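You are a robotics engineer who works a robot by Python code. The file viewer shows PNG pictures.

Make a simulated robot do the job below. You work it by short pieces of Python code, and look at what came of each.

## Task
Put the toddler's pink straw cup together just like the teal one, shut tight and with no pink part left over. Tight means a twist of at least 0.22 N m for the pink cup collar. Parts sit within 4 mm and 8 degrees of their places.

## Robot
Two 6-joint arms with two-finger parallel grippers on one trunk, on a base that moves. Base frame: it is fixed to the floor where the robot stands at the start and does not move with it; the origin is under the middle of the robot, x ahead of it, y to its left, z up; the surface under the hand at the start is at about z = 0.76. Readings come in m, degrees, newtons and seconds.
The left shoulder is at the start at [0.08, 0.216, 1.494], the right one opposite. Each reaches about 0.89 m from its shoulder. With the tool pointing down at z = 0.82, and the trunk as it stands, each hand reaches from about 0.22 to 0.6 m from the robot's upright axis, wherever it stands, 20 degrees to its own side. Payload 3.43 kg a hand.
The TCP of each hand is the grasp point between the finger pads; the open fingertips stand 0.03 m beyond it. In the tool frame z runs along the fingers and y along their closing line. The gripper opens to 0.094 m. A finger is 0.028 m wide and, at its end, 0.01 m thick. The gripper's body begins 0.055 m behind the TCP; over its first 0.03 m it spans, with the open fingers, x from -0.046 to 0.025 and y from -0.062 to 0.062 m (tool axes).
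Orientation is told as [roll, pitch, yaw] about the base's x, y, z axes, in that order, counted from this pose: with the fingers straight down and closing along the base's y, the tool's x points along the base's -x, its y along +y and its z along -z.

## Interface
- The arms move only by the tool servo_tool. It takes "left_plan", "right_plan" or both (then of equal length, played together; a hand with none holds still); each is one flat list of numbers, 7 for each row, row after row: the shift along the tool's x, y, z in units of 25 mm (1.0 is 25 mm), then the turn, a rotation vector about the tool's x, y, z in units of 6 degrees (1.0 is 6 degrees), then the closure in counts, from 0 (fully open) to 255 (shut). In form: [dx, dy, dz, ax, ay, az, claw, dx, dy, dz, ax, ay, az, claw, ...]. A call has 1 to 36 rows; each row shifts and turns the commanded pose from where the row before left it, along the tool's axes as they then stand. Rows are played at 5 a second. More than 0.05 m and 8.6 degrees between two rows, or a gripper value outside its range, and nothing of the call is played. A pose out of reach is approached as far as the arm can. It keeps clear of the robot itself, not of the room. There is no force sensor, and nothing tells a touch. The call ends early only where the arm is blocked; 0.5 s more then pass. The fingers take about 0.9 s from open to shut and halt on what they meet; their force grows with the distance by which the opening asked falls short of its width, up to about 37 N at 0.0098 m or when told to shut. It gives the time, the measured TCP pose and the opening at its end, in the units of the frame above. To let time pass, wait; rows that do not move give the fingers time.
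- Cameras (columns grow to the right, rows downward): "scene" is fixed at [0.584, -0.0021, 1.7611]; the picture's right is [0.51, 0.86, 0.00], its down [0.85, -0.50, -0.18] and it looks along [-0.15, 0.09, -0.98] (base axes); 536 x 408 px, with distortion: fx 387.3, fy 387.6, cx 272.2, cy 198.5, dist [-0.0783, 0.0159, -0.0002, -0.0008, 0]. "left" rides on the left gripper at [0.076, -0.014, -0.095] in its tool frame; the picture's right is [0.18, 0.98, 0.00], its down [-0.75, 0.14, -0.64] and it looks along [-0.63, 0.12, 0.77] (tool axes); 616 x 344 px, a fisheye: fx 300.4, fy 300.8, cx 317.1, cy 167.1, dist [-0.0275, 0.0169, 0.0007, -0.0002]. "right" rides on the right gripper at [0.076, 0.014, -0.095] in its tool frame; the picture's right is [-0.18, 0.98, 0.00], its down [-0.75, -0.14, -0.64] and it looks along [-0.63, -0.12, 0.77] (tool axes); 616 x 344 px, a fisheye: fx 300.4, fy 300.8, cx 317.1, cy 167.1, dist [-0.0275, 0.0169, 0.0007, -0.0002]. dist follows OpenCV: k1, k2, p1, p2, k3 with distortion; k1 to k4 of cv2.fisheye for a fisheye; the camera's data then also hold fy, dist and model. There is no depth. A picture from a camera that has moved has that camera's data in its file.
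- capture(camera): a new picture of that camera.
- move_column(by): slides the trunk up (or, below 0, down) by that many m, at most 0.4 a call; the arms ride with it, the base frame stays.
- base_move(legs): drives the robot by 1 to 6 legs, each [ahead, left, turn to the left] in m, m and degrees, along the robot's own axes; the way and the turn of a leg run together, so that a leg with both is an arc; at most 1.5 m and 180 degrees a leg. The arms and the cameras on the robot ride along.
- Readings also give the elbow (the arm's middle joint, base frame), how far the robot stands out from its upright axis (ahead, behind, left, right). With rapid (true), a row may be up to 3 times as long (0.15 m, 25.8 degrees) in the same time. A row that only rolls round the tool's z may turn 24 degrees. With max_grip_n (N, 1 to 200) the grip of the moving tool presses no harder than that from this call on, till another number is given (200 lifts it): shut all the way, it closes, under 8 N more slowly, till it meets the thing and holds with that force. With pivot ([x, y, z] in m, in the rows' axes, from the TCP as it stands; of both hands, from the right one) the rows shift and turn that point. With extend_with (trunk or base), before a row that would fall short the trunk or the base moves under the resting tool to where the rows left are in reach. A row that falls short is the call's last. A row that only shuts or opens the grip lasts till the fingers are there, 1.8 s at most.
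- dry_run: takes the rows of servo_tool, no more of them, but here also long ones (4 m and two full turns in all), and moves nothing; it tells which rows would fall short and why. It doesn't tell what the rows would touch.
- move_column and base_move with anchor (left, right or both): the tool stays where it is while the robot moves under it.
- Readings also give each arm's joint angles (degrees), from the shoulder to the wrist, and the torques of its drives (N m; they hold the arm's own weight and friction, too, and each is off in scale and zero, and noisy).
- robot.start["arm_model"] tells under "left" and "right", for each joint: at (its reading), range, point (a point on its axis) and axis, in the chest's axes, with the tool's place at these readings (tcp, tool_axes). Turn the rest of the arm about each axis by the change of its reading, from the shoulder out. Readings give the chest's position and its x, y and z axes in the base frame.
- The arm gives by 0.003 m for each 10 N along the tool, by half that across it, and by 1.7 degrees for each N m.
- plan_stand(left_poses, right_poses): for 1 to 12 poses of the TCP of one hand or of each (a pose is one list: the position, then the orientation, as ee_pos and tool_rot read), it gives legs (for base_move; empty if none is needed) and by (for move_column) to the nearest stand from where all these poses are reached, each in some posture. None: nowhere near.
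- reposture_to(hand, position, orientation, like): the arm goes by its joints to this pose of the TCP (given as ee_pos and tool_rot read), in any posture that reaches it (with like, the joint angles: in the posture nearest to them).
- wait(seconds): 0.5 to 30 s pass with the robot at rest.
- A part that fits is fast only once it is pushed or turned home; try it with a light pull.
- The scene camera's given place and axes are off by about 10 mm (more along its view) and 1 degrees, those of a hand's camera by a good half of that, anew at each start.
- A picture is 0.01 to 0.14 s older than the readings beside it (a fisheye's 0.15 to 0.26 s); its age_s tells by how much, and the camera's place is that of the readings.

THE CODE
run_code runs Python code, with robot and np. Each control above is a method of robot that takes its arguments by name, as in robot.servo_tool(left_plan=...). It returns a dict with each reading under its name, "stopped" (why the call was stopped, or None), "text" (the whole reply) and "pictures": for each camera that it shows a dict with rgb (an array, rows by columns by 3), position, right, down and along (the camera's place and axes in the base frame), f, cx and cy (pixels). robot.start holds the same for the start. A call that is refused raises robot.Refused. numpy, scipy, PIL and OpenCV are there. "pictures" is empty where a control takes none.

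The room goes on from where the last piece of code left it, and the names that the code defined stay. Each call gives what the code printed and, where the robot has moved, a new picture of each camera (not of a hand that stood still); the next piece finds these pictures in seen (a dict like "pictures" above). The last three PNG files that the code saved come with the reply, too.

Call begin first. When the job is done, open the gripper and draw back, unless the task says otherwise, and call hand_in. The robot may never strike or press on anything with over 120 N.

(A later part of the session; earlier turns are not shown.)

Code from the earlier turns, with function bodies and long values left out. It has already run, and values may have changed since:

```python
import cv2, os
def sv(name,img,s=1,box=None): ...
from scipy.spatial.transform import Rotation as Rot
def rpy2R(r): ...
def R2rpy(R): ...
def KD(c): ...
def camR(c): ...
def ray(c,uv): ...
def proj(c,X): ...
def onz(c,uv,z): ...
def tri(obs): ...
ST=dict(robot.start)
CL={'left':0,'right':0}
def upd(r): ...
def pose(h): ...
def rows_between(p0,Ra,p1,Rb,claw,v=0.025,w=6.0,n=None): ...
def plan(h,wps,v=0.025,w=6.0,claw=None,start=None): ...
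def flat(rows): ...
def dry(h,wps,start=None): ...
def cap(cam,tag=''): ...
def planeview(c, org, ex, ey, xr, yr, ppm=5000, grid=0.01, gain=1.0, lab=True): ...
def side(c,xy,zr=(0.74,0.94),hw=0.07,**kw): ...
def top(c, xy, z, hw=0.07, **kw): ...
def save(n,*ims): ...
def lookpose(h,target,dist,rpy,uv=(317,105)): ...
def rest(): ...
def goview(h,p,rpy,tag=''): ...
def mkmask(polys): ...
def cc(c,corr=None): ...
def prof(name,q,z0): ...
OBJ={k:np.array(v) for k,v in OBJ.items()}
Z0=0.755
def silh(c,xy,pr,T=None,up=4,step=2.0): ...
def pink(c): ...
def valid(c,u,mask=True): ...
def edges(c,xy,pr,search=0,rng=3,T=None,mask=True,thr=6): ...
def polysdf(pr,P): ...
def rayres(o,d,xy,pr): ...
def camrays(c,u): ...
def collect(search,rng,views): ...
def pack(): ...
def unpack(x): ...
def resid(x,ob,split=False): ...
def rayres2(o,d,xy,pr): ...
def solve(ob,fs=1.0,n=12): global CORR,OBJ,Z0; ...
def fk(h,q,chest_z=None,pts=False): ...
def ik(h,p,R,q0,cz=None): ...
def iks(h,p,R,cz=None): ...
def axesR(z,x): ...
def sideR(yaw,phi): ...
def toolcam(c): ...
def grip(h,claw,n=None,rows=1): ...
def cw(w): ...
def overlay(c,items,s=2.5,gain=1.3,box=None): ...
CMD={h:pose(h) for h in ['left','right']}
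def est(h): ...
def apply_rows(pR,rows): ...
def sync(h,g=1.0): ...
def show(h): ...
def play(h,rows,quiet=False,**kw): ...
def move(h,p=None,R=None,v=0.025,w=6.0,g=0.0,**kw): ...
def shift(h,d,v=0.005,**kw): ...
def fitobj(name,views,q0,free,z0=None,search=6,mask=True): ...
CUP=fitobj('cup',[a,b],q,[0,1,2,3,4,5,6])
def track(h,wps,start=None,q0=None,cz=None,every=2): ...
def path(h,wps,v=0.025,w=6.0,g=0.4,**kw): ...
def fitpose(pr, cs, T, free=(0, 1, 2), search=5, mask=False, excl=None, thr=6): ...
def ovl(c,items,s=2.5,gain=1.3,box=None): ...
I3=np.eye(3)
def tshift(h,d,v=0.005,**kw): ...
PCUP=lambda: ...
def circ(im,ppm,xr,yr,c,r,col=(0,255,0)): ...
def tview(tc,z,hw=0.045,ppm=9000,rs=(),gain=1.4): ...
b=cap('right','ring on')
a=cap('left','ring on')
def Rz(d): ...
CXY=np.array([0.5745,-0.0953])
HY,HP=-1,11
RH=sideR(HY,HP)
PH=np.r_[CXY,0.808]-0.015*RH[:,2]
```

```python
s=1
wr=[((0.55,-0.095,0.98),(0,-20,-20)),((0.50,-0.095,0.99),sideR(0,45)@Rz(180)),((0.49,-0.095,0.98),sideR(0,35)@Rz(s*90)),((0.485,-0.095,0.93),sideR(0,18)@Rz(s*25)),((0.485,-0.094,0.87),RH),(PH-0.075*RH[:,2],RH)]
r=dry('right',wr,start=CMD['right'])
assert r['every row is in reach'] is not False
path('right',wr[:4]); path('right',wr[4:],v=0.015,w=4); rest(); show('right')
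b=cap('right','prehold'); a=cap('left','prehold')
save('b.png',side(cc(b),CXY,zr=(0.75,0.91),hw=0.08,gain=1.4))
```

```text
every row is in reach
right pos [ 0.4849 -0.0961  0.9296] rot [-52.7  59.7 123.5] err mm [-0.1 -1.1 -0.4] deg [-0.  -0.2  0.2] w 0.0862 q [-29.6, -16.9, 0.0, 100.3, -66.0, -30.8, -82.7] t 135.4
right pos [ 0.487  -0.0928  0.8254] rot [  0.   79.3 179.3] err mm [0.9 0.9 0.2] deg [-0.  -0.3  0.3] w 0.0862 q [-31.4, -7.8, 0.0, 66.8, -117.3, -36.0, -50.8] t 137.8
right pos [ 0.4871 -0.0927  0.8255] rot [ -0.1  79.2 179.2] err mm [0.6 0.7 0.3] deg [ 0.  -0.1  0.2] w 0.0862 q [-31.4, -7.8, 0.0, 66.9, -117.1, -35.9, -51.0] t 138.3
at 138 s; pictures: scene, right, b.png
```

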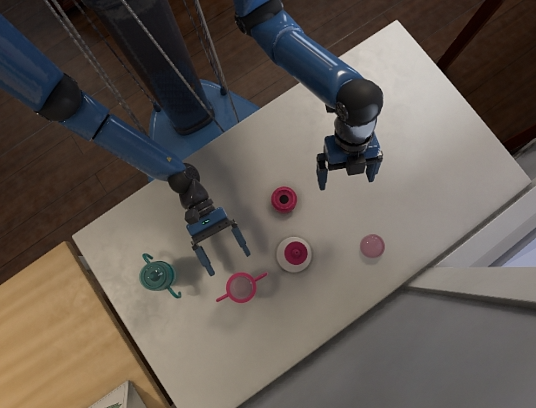

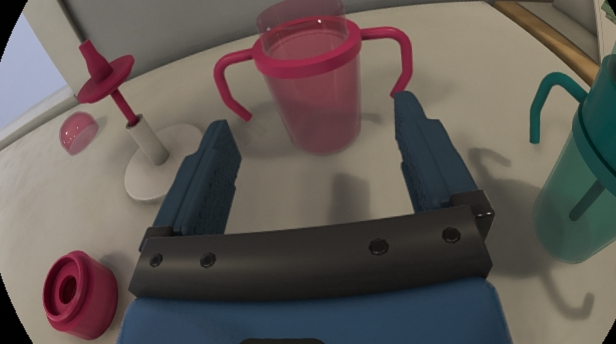

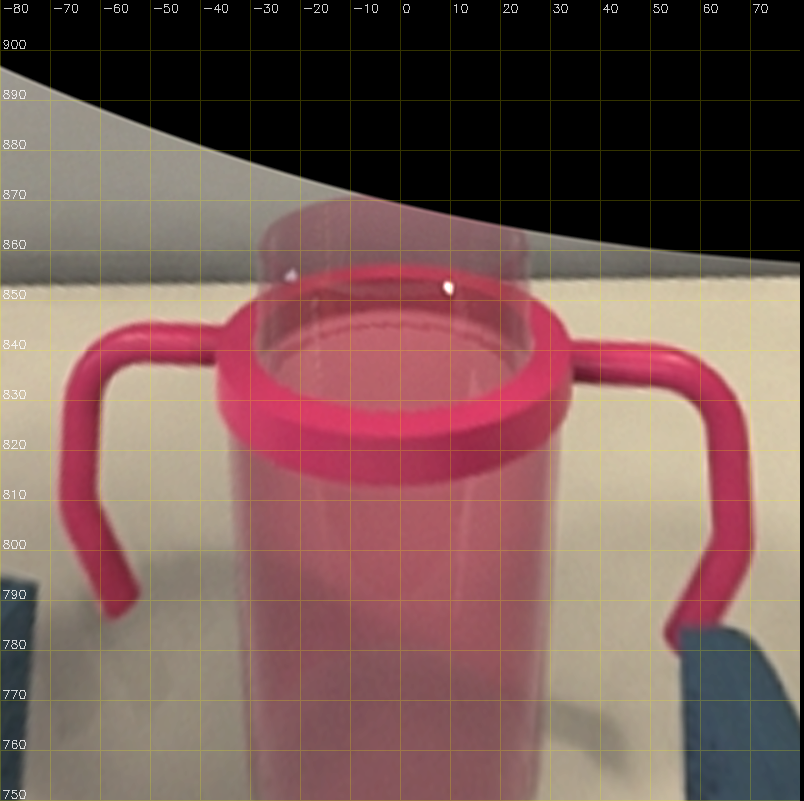

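```python
CXY=np.array([0.5745,-0.0942]); PH=np.r_[CXY,0.808]-0.015*RH[:,2]
grip('right',cw(0.076),rows=2)
move('right',PH-0.035*RH[:,2],RH,v=0.01); rest(); b0=cap('right')
move('right',PH,RH,v=0.005); rest(); show('right'); b=cap('right','hold pre'); a=cap('left')
save('b.png',np.vstack([ovl(b0,[],s=2),ovl(b,[],s=2)]))
```

```text
right pos [ 0.4865 -0.0923  0.826 ] rot [  0.   79.1 179.3] err mm [-0.   1.1  0.7] deg [-0.  -0.   0.2] w 0.0757 q [-31.5, -7.9, 0.0, 67.1, -116.8, -35.9, -51.3] t 139.2
right pos [ 0.5261 -0.0935  0.8183] rot [  0.4  78.8 179.4] err mm [ 0.7 -0.2  0.8] deg [-0.1  0.2 -0. ] w 0.0757 q [-27.2, -1.5, 0.0, 59.0, -123.0, -33.6, -46.2] t 140.6
right pos [ 0.5599 -0.0942  0.811 ] rot [  0.6  78.8 179.5] err mm [ 0.1 -0.3  0.1] deg [-0.1  0.2 -0. ] w 0.0757 q [-24.2, 4.9, 0.0, 49.7, -130.5, -33.3, -39.3] t 142.9
right pos [ 0.5593 -0.0958  0.8112] rot [  0.6  78.8 179.5] err mm [-0.5 -1.8  0.3] deg [-0.1  0.2 -0.1] w 0.0757 q [-24.1, 4.8, 0.0, 49.8, -130.6, -33.3, -39.2] t 143.4
at 143 s; pictures: scene, right, b.png
```

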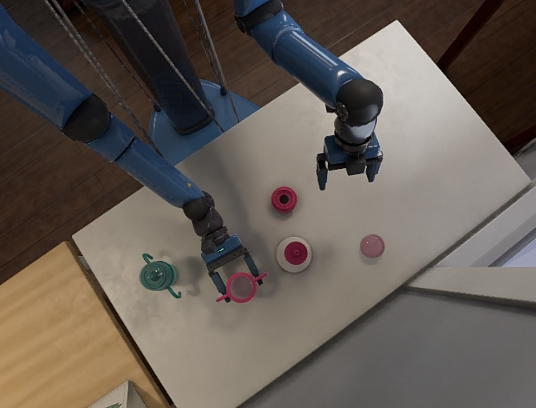

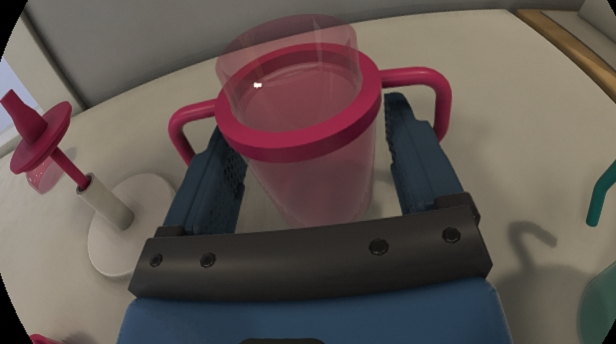

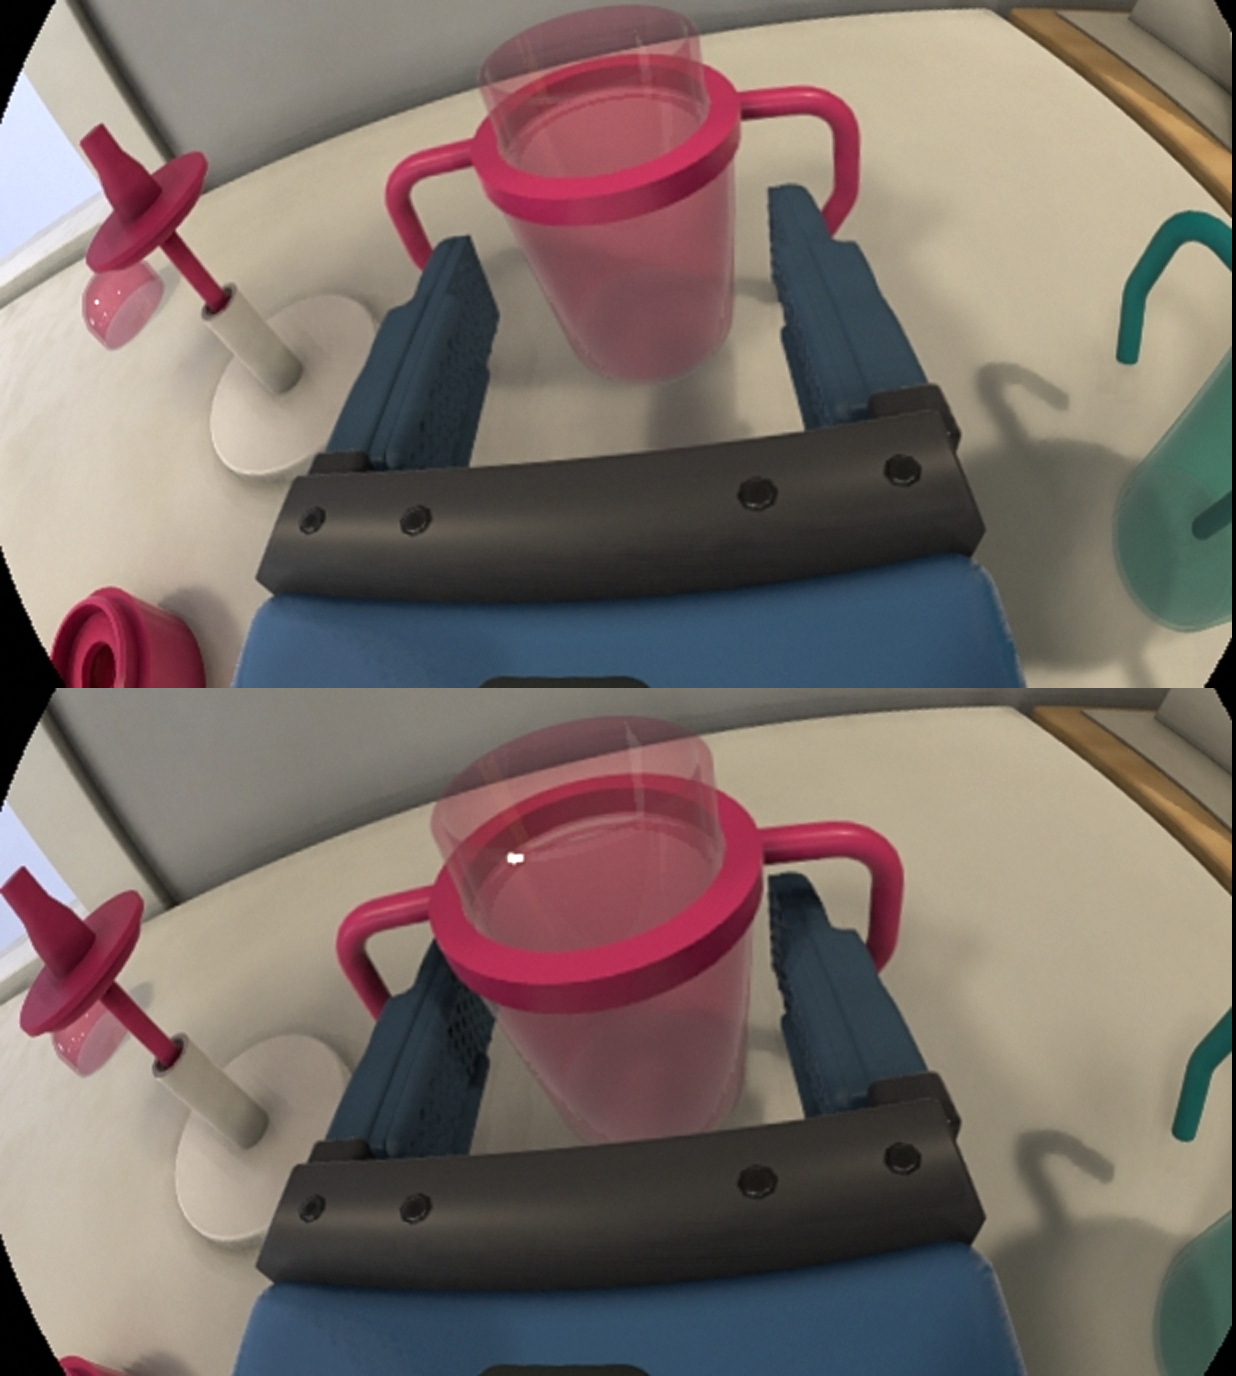

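```python
grip('right',255,30,rows=2); rest(); show('right')
b=cap('right','hold')
SY=-75
wl=[((0.54,0.13,0.97),(0,-10,-50)),((0.569,0.0544,0.95),(0,0,SY))]
dry('left',wl+[((0.569,0.0544,0.912),None),((0.569,0.0544,0.985),None),((0.572,-0.02,1.02),None),((0.5745,-0.094,1.02),None)],start=CMD['left'])
path('left',wl); rest(); show('left'); a=cap('left','over straw')
PSTR=prof('straw',OBJ['straw'][2:],0)-(0,OBJ['straw'][4])
Ts=fitpose(PSTR,[cc(a),cc(b)],((0.569,0.0544,0.8602),I3),free=range(5),mask=True)
save('b.png',np.vstack([ovl(cc(a),[(Ts,PSTR)],s=2),ovl(cc(b),[(Ts,PSTR)],s=2)]))
```

```text
right pos [ 0.56   -0.0955  0.8111] rot [  0.6  78.8 179.5] err mm [ 0.2 -1.6  0.3] deg [-0.1  0.2 -0.1] w 0.0638 q [-24.1, 5.0, 0.0, 49.6, -130.6, -33.3, -39.2] t 144.7
right pos [ 0.56   -0.0955  0.8111] rot [  0.6  78.8 179.5] err mm [ 0.2 -1.6  0.3] deg [-0.1  0.2 -0.1] w 0.0638 q [-24.1, 5.0, 0.0, 49.6, -130.6, -33.3, -39.2] t 145.2
every row is in reach
left pos [0.5689 0.0544 0.9505] rot [ -0.    0.1 -75.2] err mm [-0.1 -0.   0.5] deg [ 0.1  0.  -0.2] w 0.094 q [-18.3, 27.1, 0.0, 76.4, -0.1, -103.6, -56.9] t 148.0
left pos [0.5691 0.0546 0.9507] rot [  0.   -0.  -75.1] err mm [0.2 0.2 0.5] deg [-0. -0. -0.] w 0.094 q [-18.2, 27.1, 0.0, 76.5, 0.0, -103.6, -56.9] t 148.5
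fit t [0.5685 0.0539 0.8597] axis [0.0144 0.0198 0.9997] n 232 med 0.29
at 148 s; pictures: scene, right, left, b.png
```

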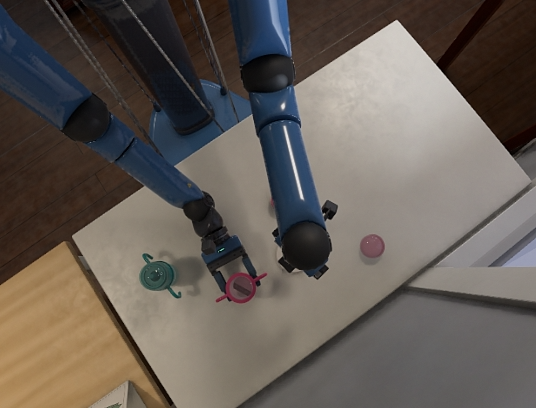

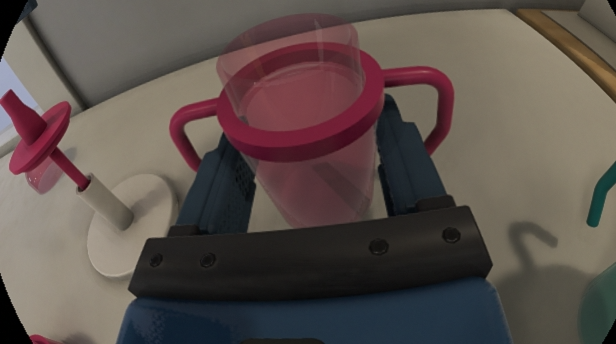

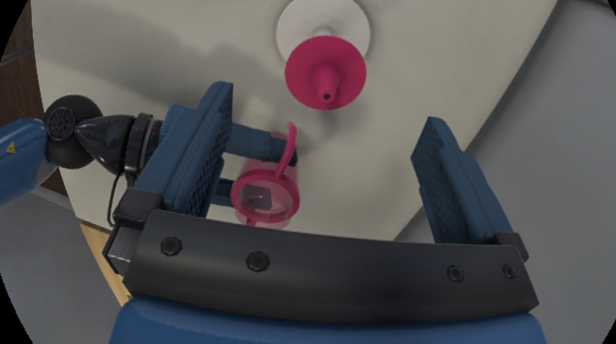

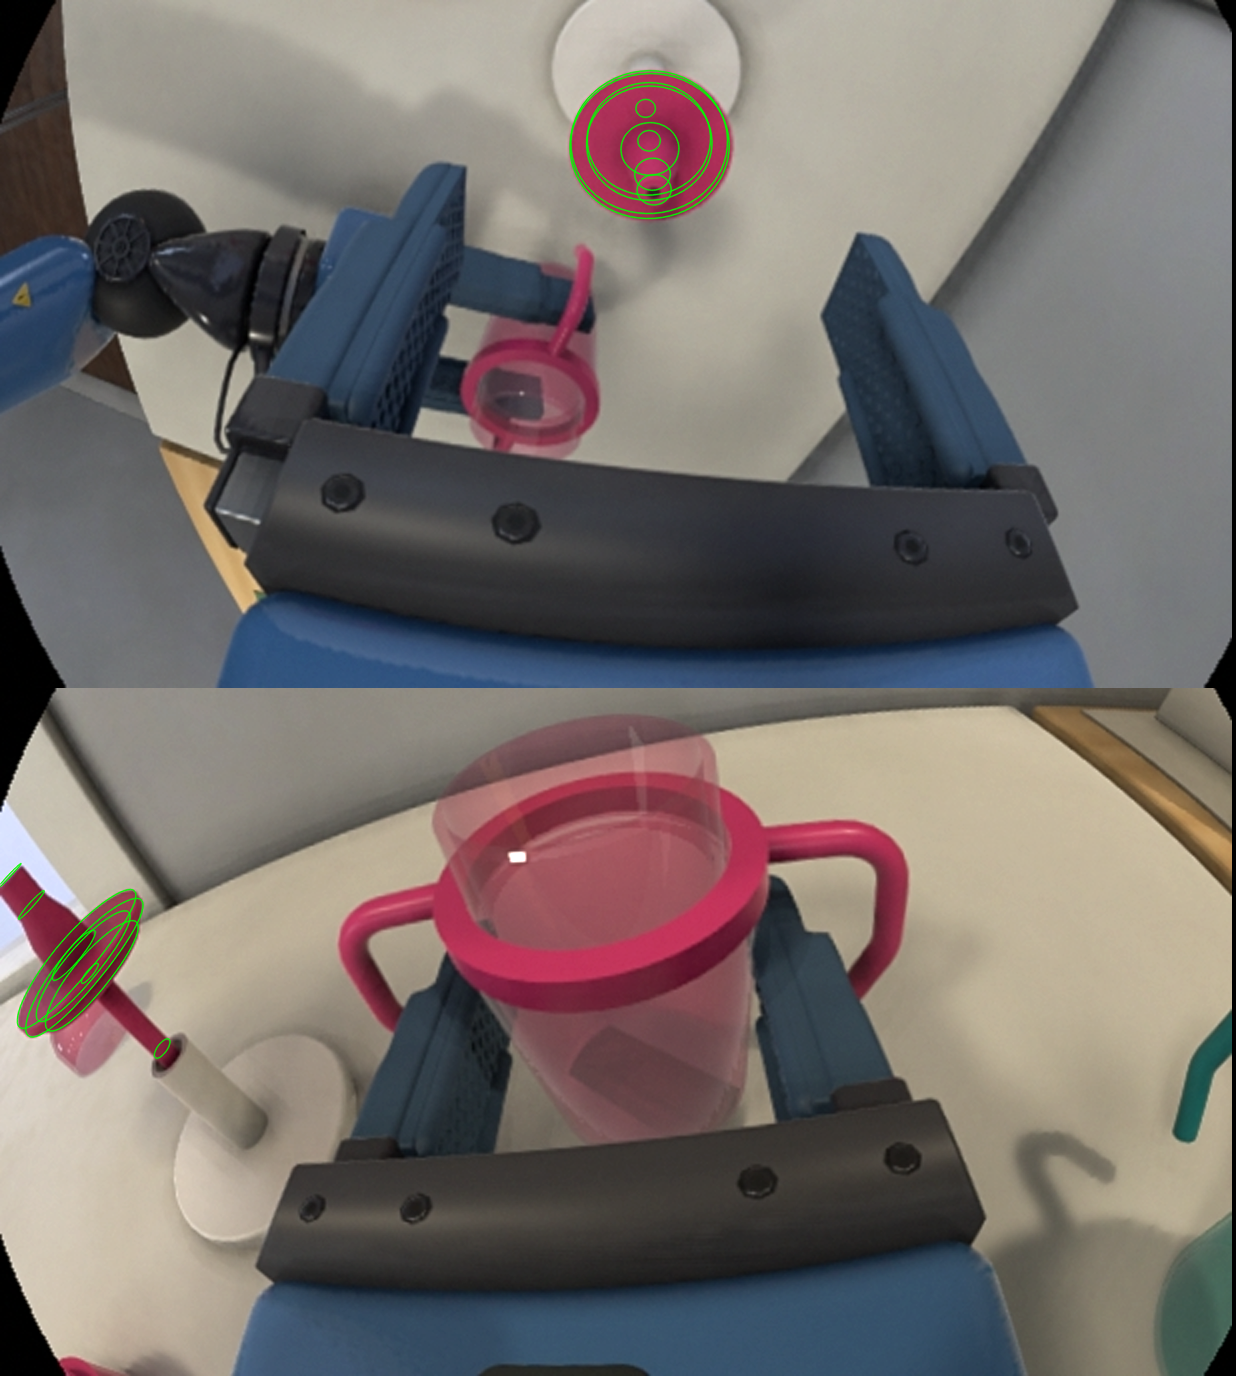

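```python
grip('left',cw(0.035),rows=2)
move('left',(0.569,0.0545,0.9135),None,v=0.008); rest(); show('left'); a0=cap('left'); b0=cap('right')
grip('left',255,12,rows=2); rest(); show('left')
shift('left',(0,0,0.015),v=0.004); rest(); a=cap('left','straw held'); b=cap('right')
save('b.png',np.vstack([np.hstack([a0['rgb'],b0['rgb']]),np.hstack([a['rgb'],b['rgb']])]))
```

```text
left pos [0.5689 0.0547 0.9499] rot [ -0.1   0.1 -75.1] err mm [-0.1  0.3 -0.3] deg [ 0.   0.1 -0. ] w 0.0349 q [-18.2, 27.0, 0.0, 76.6, 0.0, -103.7, -56.9] t 151.2
left pos [0.5684 0.0546 0.9145] rot [ -0.2   0.1 -75.1] err mm [-0.6  0.1  1. ] deg [ 0.   0.2 -0. ] w 0.0349 q [-18.3, 26.6, 0.0, 70.7, 0.0, -97.5, -56.8] t 152.7
left pos [0.5687 0.0549 0.9143] rot [ -0.1   0.1 -75. ] err mm [-0.3  0.4  0.8] deg [-0.   0.1  0. ] w 0.0349 q [-18.2, 26.6, 0.0, 70.7, 0.0, -97.4, -56.8] t 153.2
left pos [0.5686 0.0548 0.9143] rot [  0.   -0.1 -75.1] err mm [-0.4  0.3  0.8] deg [-0.2 -0.1 -0. ] w 0.0091 q [-18.2, 26.4, 0.0, 71.0, 0.1, -97.3, -56.9] t 155.6
left pos [0.5686 0.0548 0.9143] rot [  0.   -0.1 -75.1] err mm [-0.4  0.3  0.8] deg [-0.2 -0.1 -0. ] w 0.0091 q [-18.2, 26.4, 0.0, 71.0, 0.1, -97.3, -56.9] t 156.1
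left pos [0.5697 0.0548 0.9288] rot [  0.1  -0.2 -75.1] err mm [0.7 0.3 0.3] deg [-0.2 -0.2 -0. ] w 0.0092 q [-18.2, 26.6, 0.0, 73.3, 0.1, -99.7, -56.9] t 157.1
at 158 s; pictures: scene, left, b.png
```

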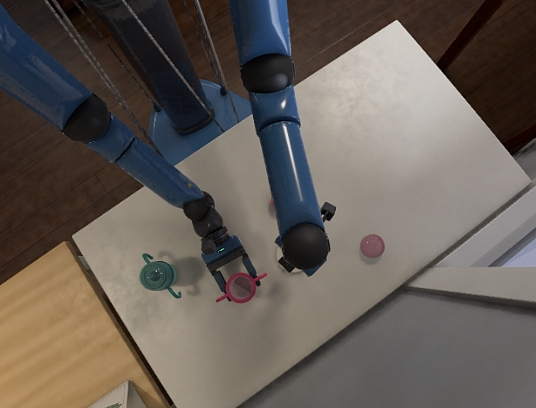

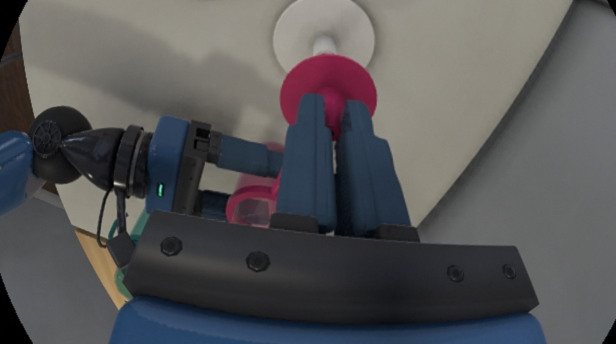

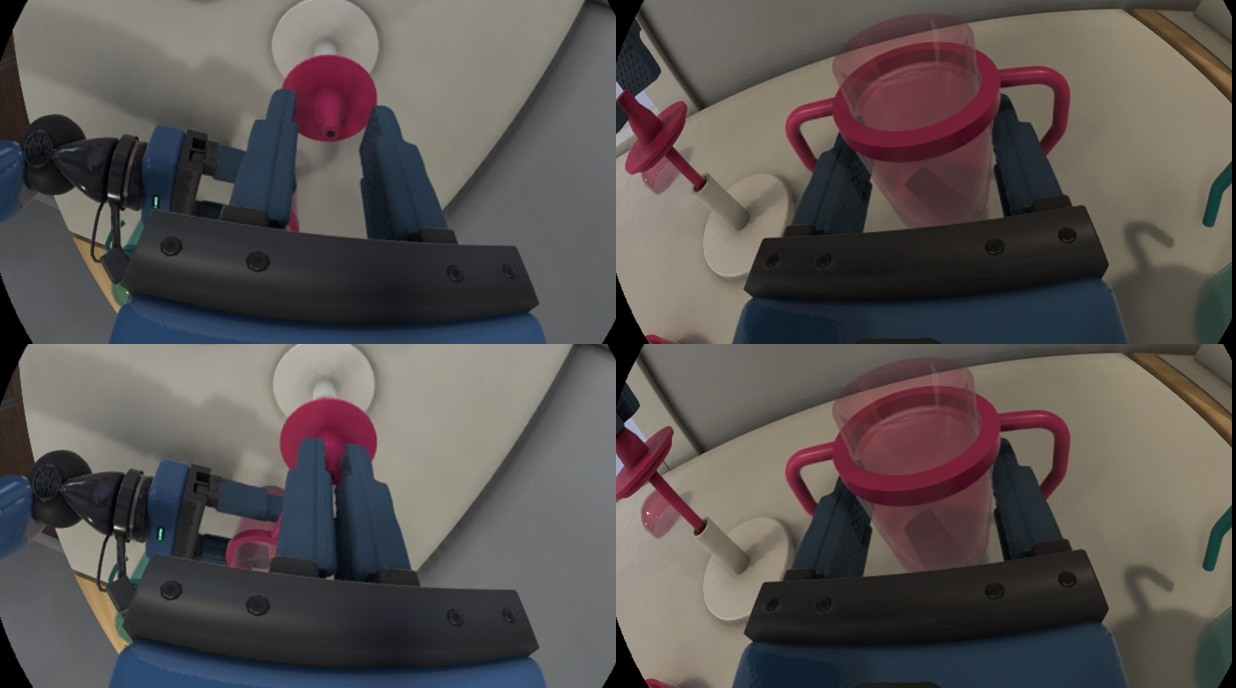

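```python
wl=[((0.569,0.0545,0.985),None),((0.572,0.01,1.015),None),((0.5745,-0.04,1.03),None),((0.5745,-0.0945,1.03),(0,0,-90))]
track('left',wl,every=1); dry('left',wl,start=CMD['left'])
path('left',wl[:1],v=0.01,g=0); path('left',wl[1:2],v=0.012,g=0); rest(); a=cap('left','straw held'); b=cap('right'); show('left')
save('b.png',side(cc(b),(0.572,0.01),zr=(0.78,0.95),hw=0.06,gain=1.4))
```

```text
0 [0.569 0.055 0.947] [ -18   27    0   76    0 -103  -57] 0.0
1 [0.569 0.055 0.966] [ -18   27    0   79    0 -106  -57] 0.0
2 [0.569 0.054 0.985] [ -18   28    0   81    0 -109  -57] 0.0
3 [0.57  0.04  0.995] [ -20   29    0   81    0 -110  -55] 0.0
4 [0.571 0.025 1.005] [ -21   31    0   80    0 -111  -54] 0.0
5 [0.572 0.01  1.015] [ -23   32    0   80    0 -112  -52] 0.0
6 [ 0.573 -0.007  1.02 ] [ -24   34    0   78    0 -112  -51] 0.0
7 [ 0.574 -0.023  1.025] [ -26   35    0   76    0 -112  -49] 0.0
8 [ 0.574 -0.04   1.03 ] [ -27   37    0   74    0 -111  -48] 0.0
9 [ 0.574 -0.058  1.03 ] [ -29   38    0   72    0 -110  -51] 0.0
10 [ 0.574 -0.076  1.03 ] [ -31   40    0   69    0 -109  -54] 0.0
11 [ 0.574 -0.095  1.03 ] [ -32   42    0   65    0 -107  -58] 0.0
every row is in reach
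left pos [0.5692 0.0543 0.9852] rot [  0.1  -0.1 -75.1] err mm [ 0.2 -0.2  0.2] deg [-0.2 -0.2  0. ] w 0.0091 q [-18.2, 27.9, 0.0, 81.5, 0.1, -109.2, -56.8] t 159.2
left pos [0.5716 0.0106 1.0143] rot [  0.   -0.1 -75.1] err mm [-0.4  0.6 -0.7] deg [-0.1 -0.1  0. ] w 0.0091 q [-22.6, 32.1, 0.0, 79.7, 0.0, -111.7, -52.4] t 160.7
left pos [0.572  0.0103 1.0143] rot [  0.1  -0.1 -75.1] err mm [-0.   0.3 -0.7] deg [-0.2 -0.1  0. ] w 0.0091 q [-22.6, 32.2, 0.0, 79.6, 0.1, -111.6, -52.4] t 161.2
at 161 s; pictures: scene, left, b.png
```

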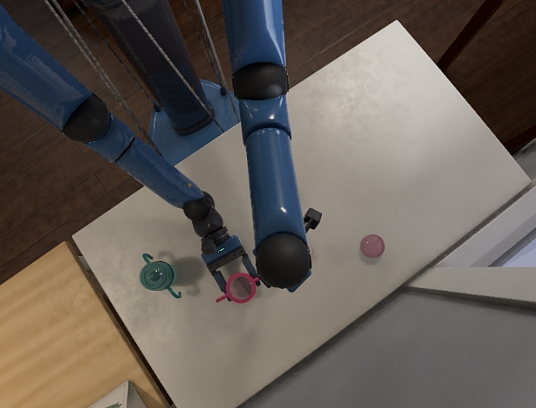

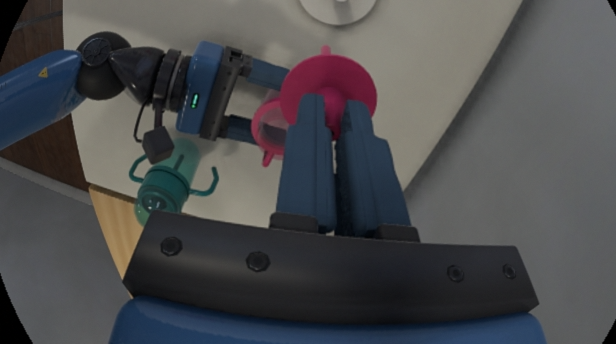

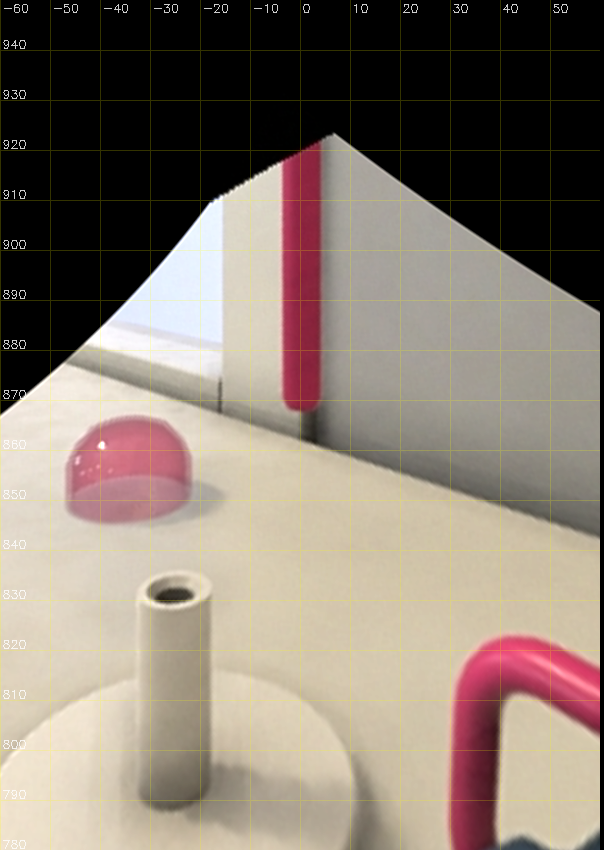

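```python
path('left',wl[2:],v=0.015,g=0.3)
move('left',(0.5745,-0.0945,0.99),None,v=0.01); rest(); b0=cap('right')
move('left',(0.5745,-0.0945,0.931),None,v=0.01); rest(); show('left'); a=cap('left'); b=cap('right')
save('a.png',side(cc(b0),CXY,zr=(0.80,0.90),hw=0.05,gain=1.4,ppm=7000),side(cc(b),CXY,zr=(0.80,0.90),hw=0.05,gain=1.4,ppm=7000))
save('b.png',tview(toolcam(a),0.054,rs=[0.0262],ppm=7000),tview(toolcam(a),0.931-0.8455,rs=[0.0345],ppm=7000))
```

```text
left pos [ 0.5741 -0.0942  1.0308] rot [  0.2   0.1 -89.7] err mm [-0.4  0.3  0.8] deg [ 0.1 -0.2  0.3] w 0.0091 q [-32.1, 41.6, 0.0, 65.7, -0.1, -107.2, -57.6] t 163.2
left pos [ 0.5735 -0.0941  0.9902] rot [  0.1   0.  -90.1] err mm [-1.   0.4  0.2] deg [-0.  -0.1 -0.2] w 0.0091 q [-32.2, 40.6, 0.0, 60.2, -0.1, -100.7, -58.0] t 164.6
left pos [ 0.5744 -0.0945  0.9316] rot [  0.1   0.  -90.1] err mm [-0.1  0.   0.6] deg [-0.  -0.1 -0.2] w 0.0091 q [-32.1, 41.0, 0.0, 48.9, -0.1, -89.8, -58.0] t 166.7
left pos [ 0.5741 -0.0944  0.9318] rot [  0.1   0.  -90.1] err mm [-0.4  0.1  0.8] deg [-0.  -0.1 -0.2] w 0.0091 q [-32.1, 40.9, 0.0, 49.1, -0.1, -89.9, -58.0] t 167.2
at 167 s; pictures: scene, left, a.png, b.png
```

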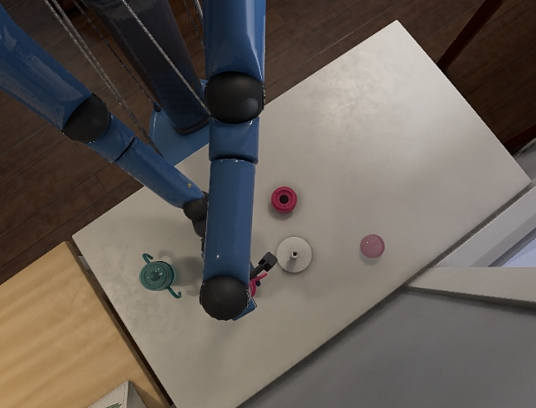

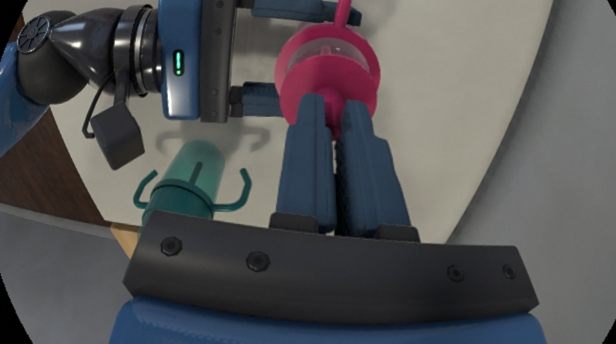

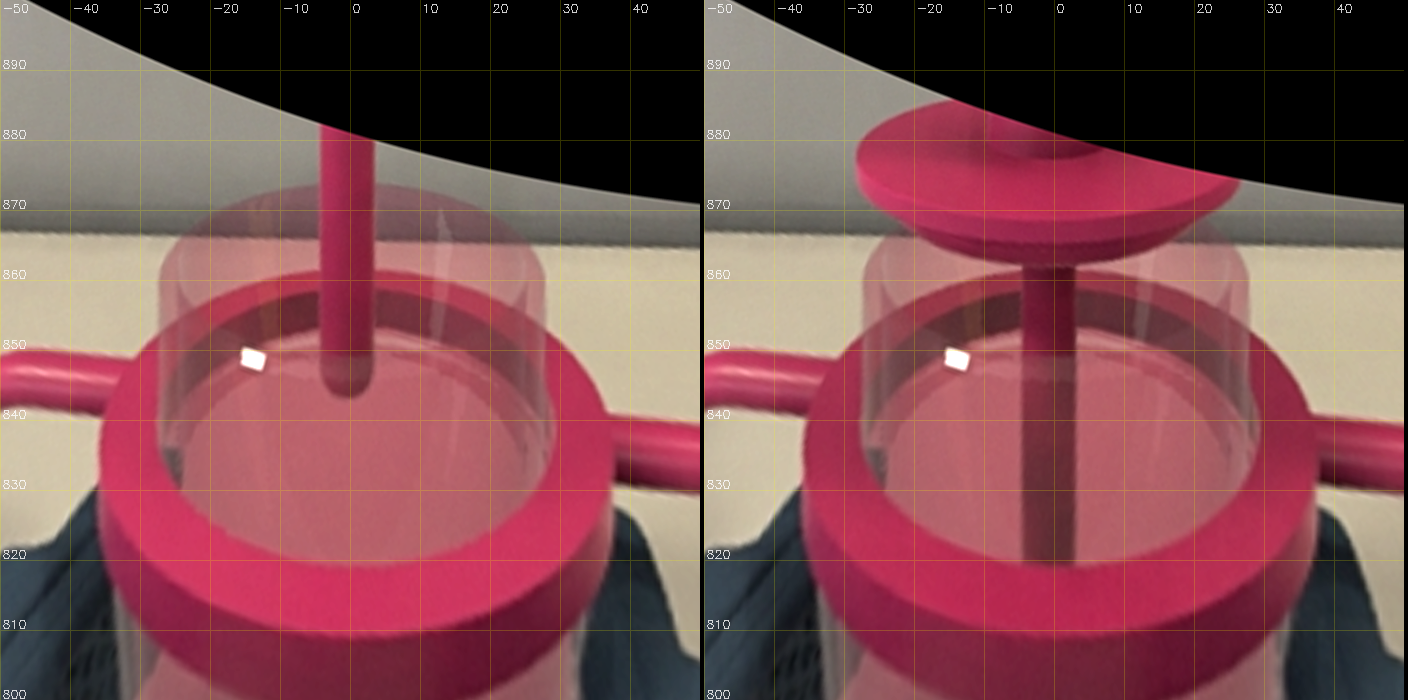

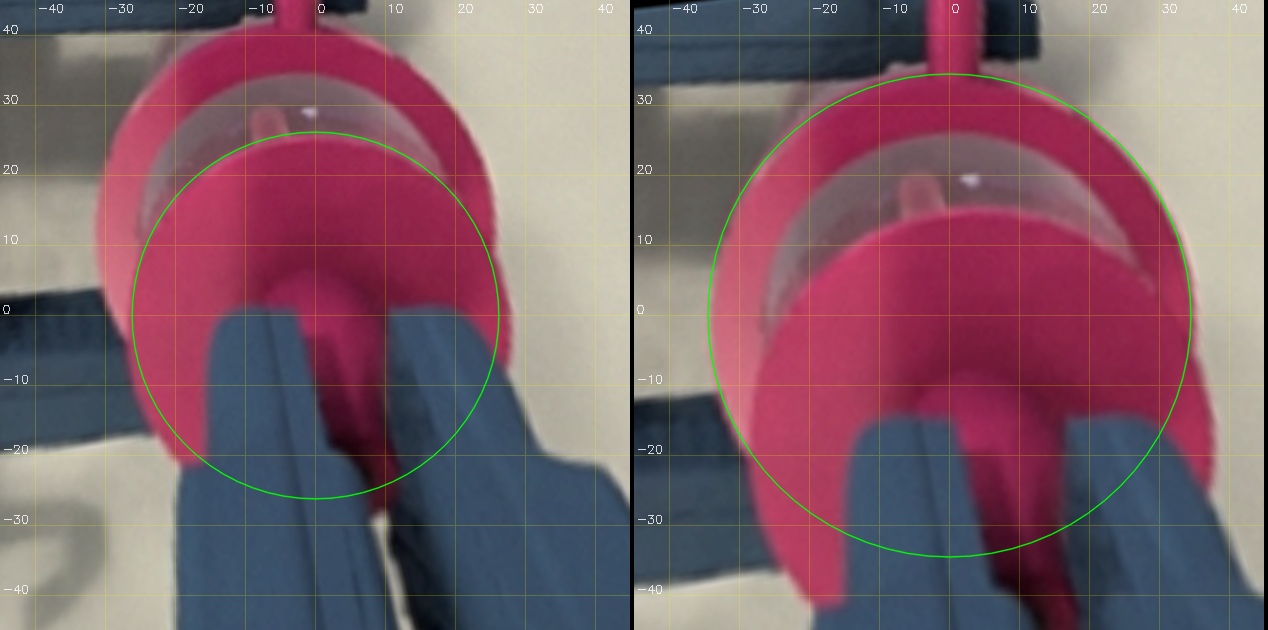

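```python
shift('left',(0,-0.001,-0.006),v=0.002); rest()
def probe(h,step,n,lim):
    for i in range(n):
        shift(h,(0,0,-step),v=0.002,quiet=True); rest()
        e=est(h)[0]-CMD[h][0]
        print('cmd z %.4f z %.4f err'%(CMD[h][0][2],est(h)[0][2]),np.round(e*1000,1),ST[h+'_joint torques'],ST[h+'_width'])
        if e[2]>lim: break
probe('left',0.0015,8,0.0028)
a=cap('left'); b=cap('right')
save('a.png',side(cc(b),CXY,zr=(0.80,0.90),hw=0.05,gain=1.4,ppm=7000),tview(toolcam(a),0.054,rs=[0.0262],ppm=7000))
```

```text
left pos [ 0.5753 -0.0947  0.9254] rot [  0.1   0.  -90.1] err mm [0.8 0.8 0.4] deg [-0.  -0.1 -0.2] w 0.0091 q [-32.1, 41.4, 0.0, 47.1, -0.1, -88.4, -58.0] t 168.5
cmd z 0.9235 z 0.9241 err [ 0.2 -0.5  0.6] [-0.12, 13.76, 0.56, 8.59, -0.13, -0.01, -0.05] 0.0091
cmd z 0.9220 z 0.9224 err [0.4 0.6 0.4] [-0.09, 14.04, 0.71, 8.47, -0.13, -0.01, -0.07] 0.0091
cmd z 0.9205 z 0.9208 err [0.3 0.3 0.3] [-0.13, 13.79, 0.65, 8.61, -0.12, -0.02, -0.07] 0.0091
cmd z 0.9190 z 0.9185 err [ 0.9  0.7 -0.5] [-0.01, 13.75, 0.58, 8.52, -0.13, -0.02, -0.08] 0.0091
cmd z 0.9175 z 0.9179 err [ 0.6 -0.3  0.4] [-0.29, 13.74, 0.61, 8.24, -0.05, 0.04, -0.07] 0.0092
cmd z 0.9160 z 0.9176 err [ 0.5 -0.3  1.6] [-0.35, 12.65, 0.48, 7.88, -0.06, 0.21, -0.04] 0.0092
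cmd z 0.9145 z 0.9181 err [ 0.7 -0.6  3.6] [-0.34, 11.11, 0.62, 6.01, -0.08, 0.7, -0.06] 0.0094
at 176 s; pictures: scene, left, a.png
```

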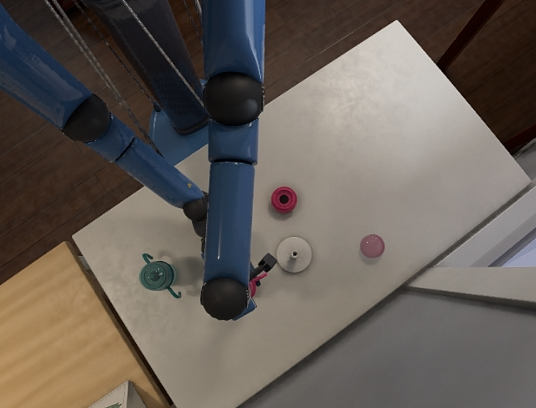

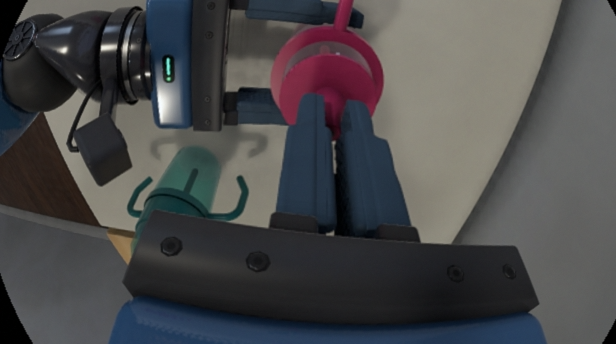

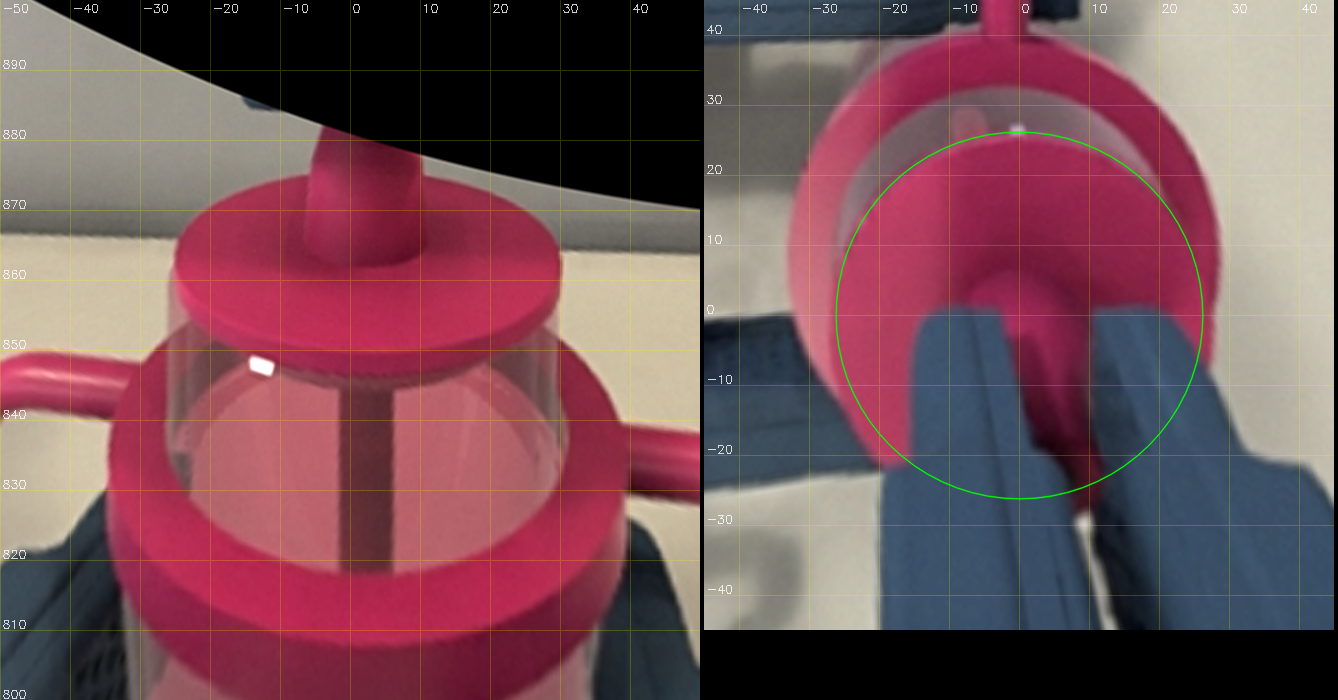

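```python
shift('left',(0,0.0003,0.0025),v=0.002)
grip('left',cw(0.03),rows=2)
shift('left',(0,0,0.045),v=0.01); rest(); a=cap('left','straw on'); b=cap('right','straw on')
# size check of the right hand's camera box as seen by the left camera
pr,Rr_=est('right'); cb=cc(b)['position']; print('right lens',cb)
im=ovl(cc(a),[],s=2)
for dz in (0,0.02):
  for dx in (0,0.02):
    u=proj(cc(a),cb+(dx,0,dz))*2; cv2.circle(im,tuple(int(x) for x in u),3,(0,255,0),-1)
save('a.png',im); save('b.png',side(cc(b),CXY,zr=(0.80,0.90),hw=0.05,gain=1.4,ppm=7000))
wl=[((0.55,-0.02,0.98),(0,0,-60)),((0.47,0.09,0.95),(0,0,-20)),((0.4352,0.1009,0.86),(0,0,0))]
CL['left']=0
dry('left',wl+[((0.4352,0.1009,0.795),None)],start=CMD['left'])
```

```text
left pos [ 0.5755 -0.096   0.9179] rot [  0.1   0.  -90.1] err mm [ 1.  -0.8  0.9] deg [-0.  -0.1 -0.2] w 0.0095 q [-32.2, 42.0, 0.0, 44.6, -0.1, -86.5, -57.9] t 176.6
left pos [ 0.5765 -0.0962  0.918 ] rot [  0.1   0.  -90.1] err mm [ 2. -1.  1.] deg [-0.  -0.1 -0.2] w 0.0302 q [-32.2, 42.1, 0.0, 44.4, -0.1, -86.4, -57.9] t 177.6
left pos [ 0.5757 -0.0956  0.963 ] rot [  0.1   0.  -90.1] err mm [ 1.2 -0.4  1. ] deg [-0.  -0.1 -0.2] w 0.0302 q [-32.2, 40.8, 0.0, 55.0, -0.1, -95.7, -58.0] t 179.0
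right lens [ 0.4739 -0.1111  0.9122]
every row is in reach
at 180 s; pictures: scene, left, a.png, b.png
```

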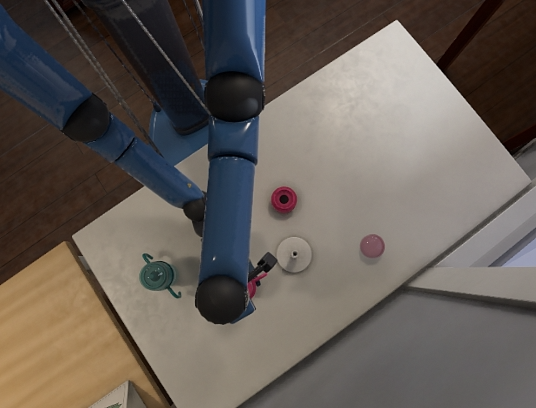

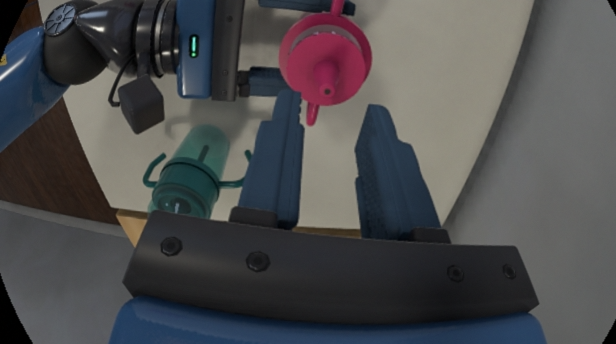

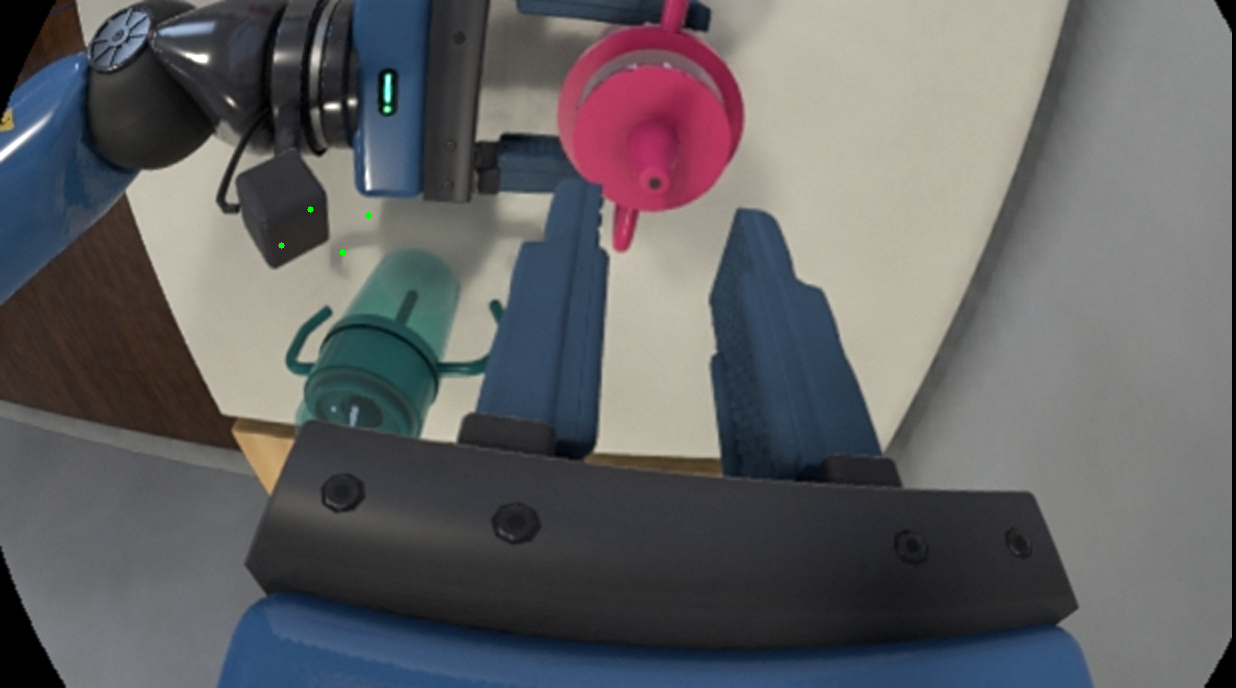

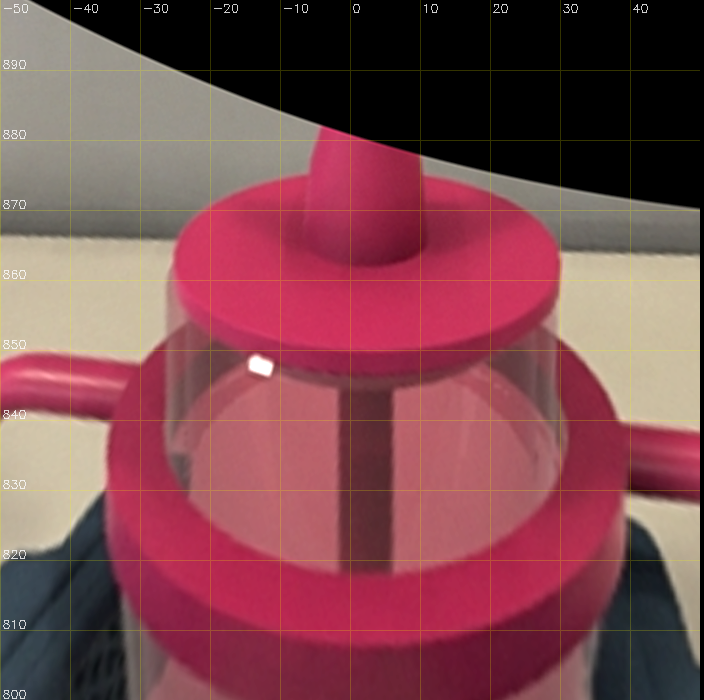

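```python
path('left',wl); rest(); show('left'); a=cap('left','over collar')
q=fitobj('collar',[a],OBJ['collar'],[0,1])
move('left',(q[0],q[1],0.815),None,v=0.01,g=0.3); rest(); a2=cap('left','over collar')
q2=fitobj('collar',[a2],OBJ['collar'],[0,1])
PCOL=prof('collar',OBJ['collar'][2:],0)
Tc=fitpose(PCOL,[toolcam(a2)],((0,0,0.815-Z0),np.diag([1.,-1,-1])),mask=True)
save('a.png',ovl(toolcam(a2),[(Tc,PCOL)]))
```

```text
left pos [0.4357 0.0993 0.8602] rot [-0.1  0.2 -0.1] err mm [ 0.5 -1.6  0.2] deg [-0.1  0.2 -0.1] w 0.0941 q [-18.0, 2.8, 0.0, 94.3, 0.2, -97.2, 17.9] t 183.2
left pos [0.4357 0.0993 0.8603] rot [-0.1  0.2 -0.2] err mm [ 0.3 -1.   0.3] deg [-0.   0.1 -0.2] w 0.0941 q [-18.0, 2.8, 0.0, 94.3, 0.2, -97.2, 17.8] t 183.7
collar [0.4343 0.1011 0.0329 0.0263 0.0268 0.0327] n 148 med 0.13
left pos [0.4345 0.1004 0.8154] rot [-0.1  0.2 -0.2] err mm [ 0.2 -0.6  0.4] deg [-0.   0.1 -0.2] w 0.0941 q [-17.9, 3.0, 0.0, 85.8, 0.2, -89.0, 17.6] t 185.0
collar [0.4348 0.1014 0.0329 0.0263 0.0268 0.0327] n 189 med 0.38
fit t [-0.0011 -0.      0.0542] axis [ 0.  0. -1.] n 187 med 0.14
at 186 s; pictures: scene, left, a.png
```

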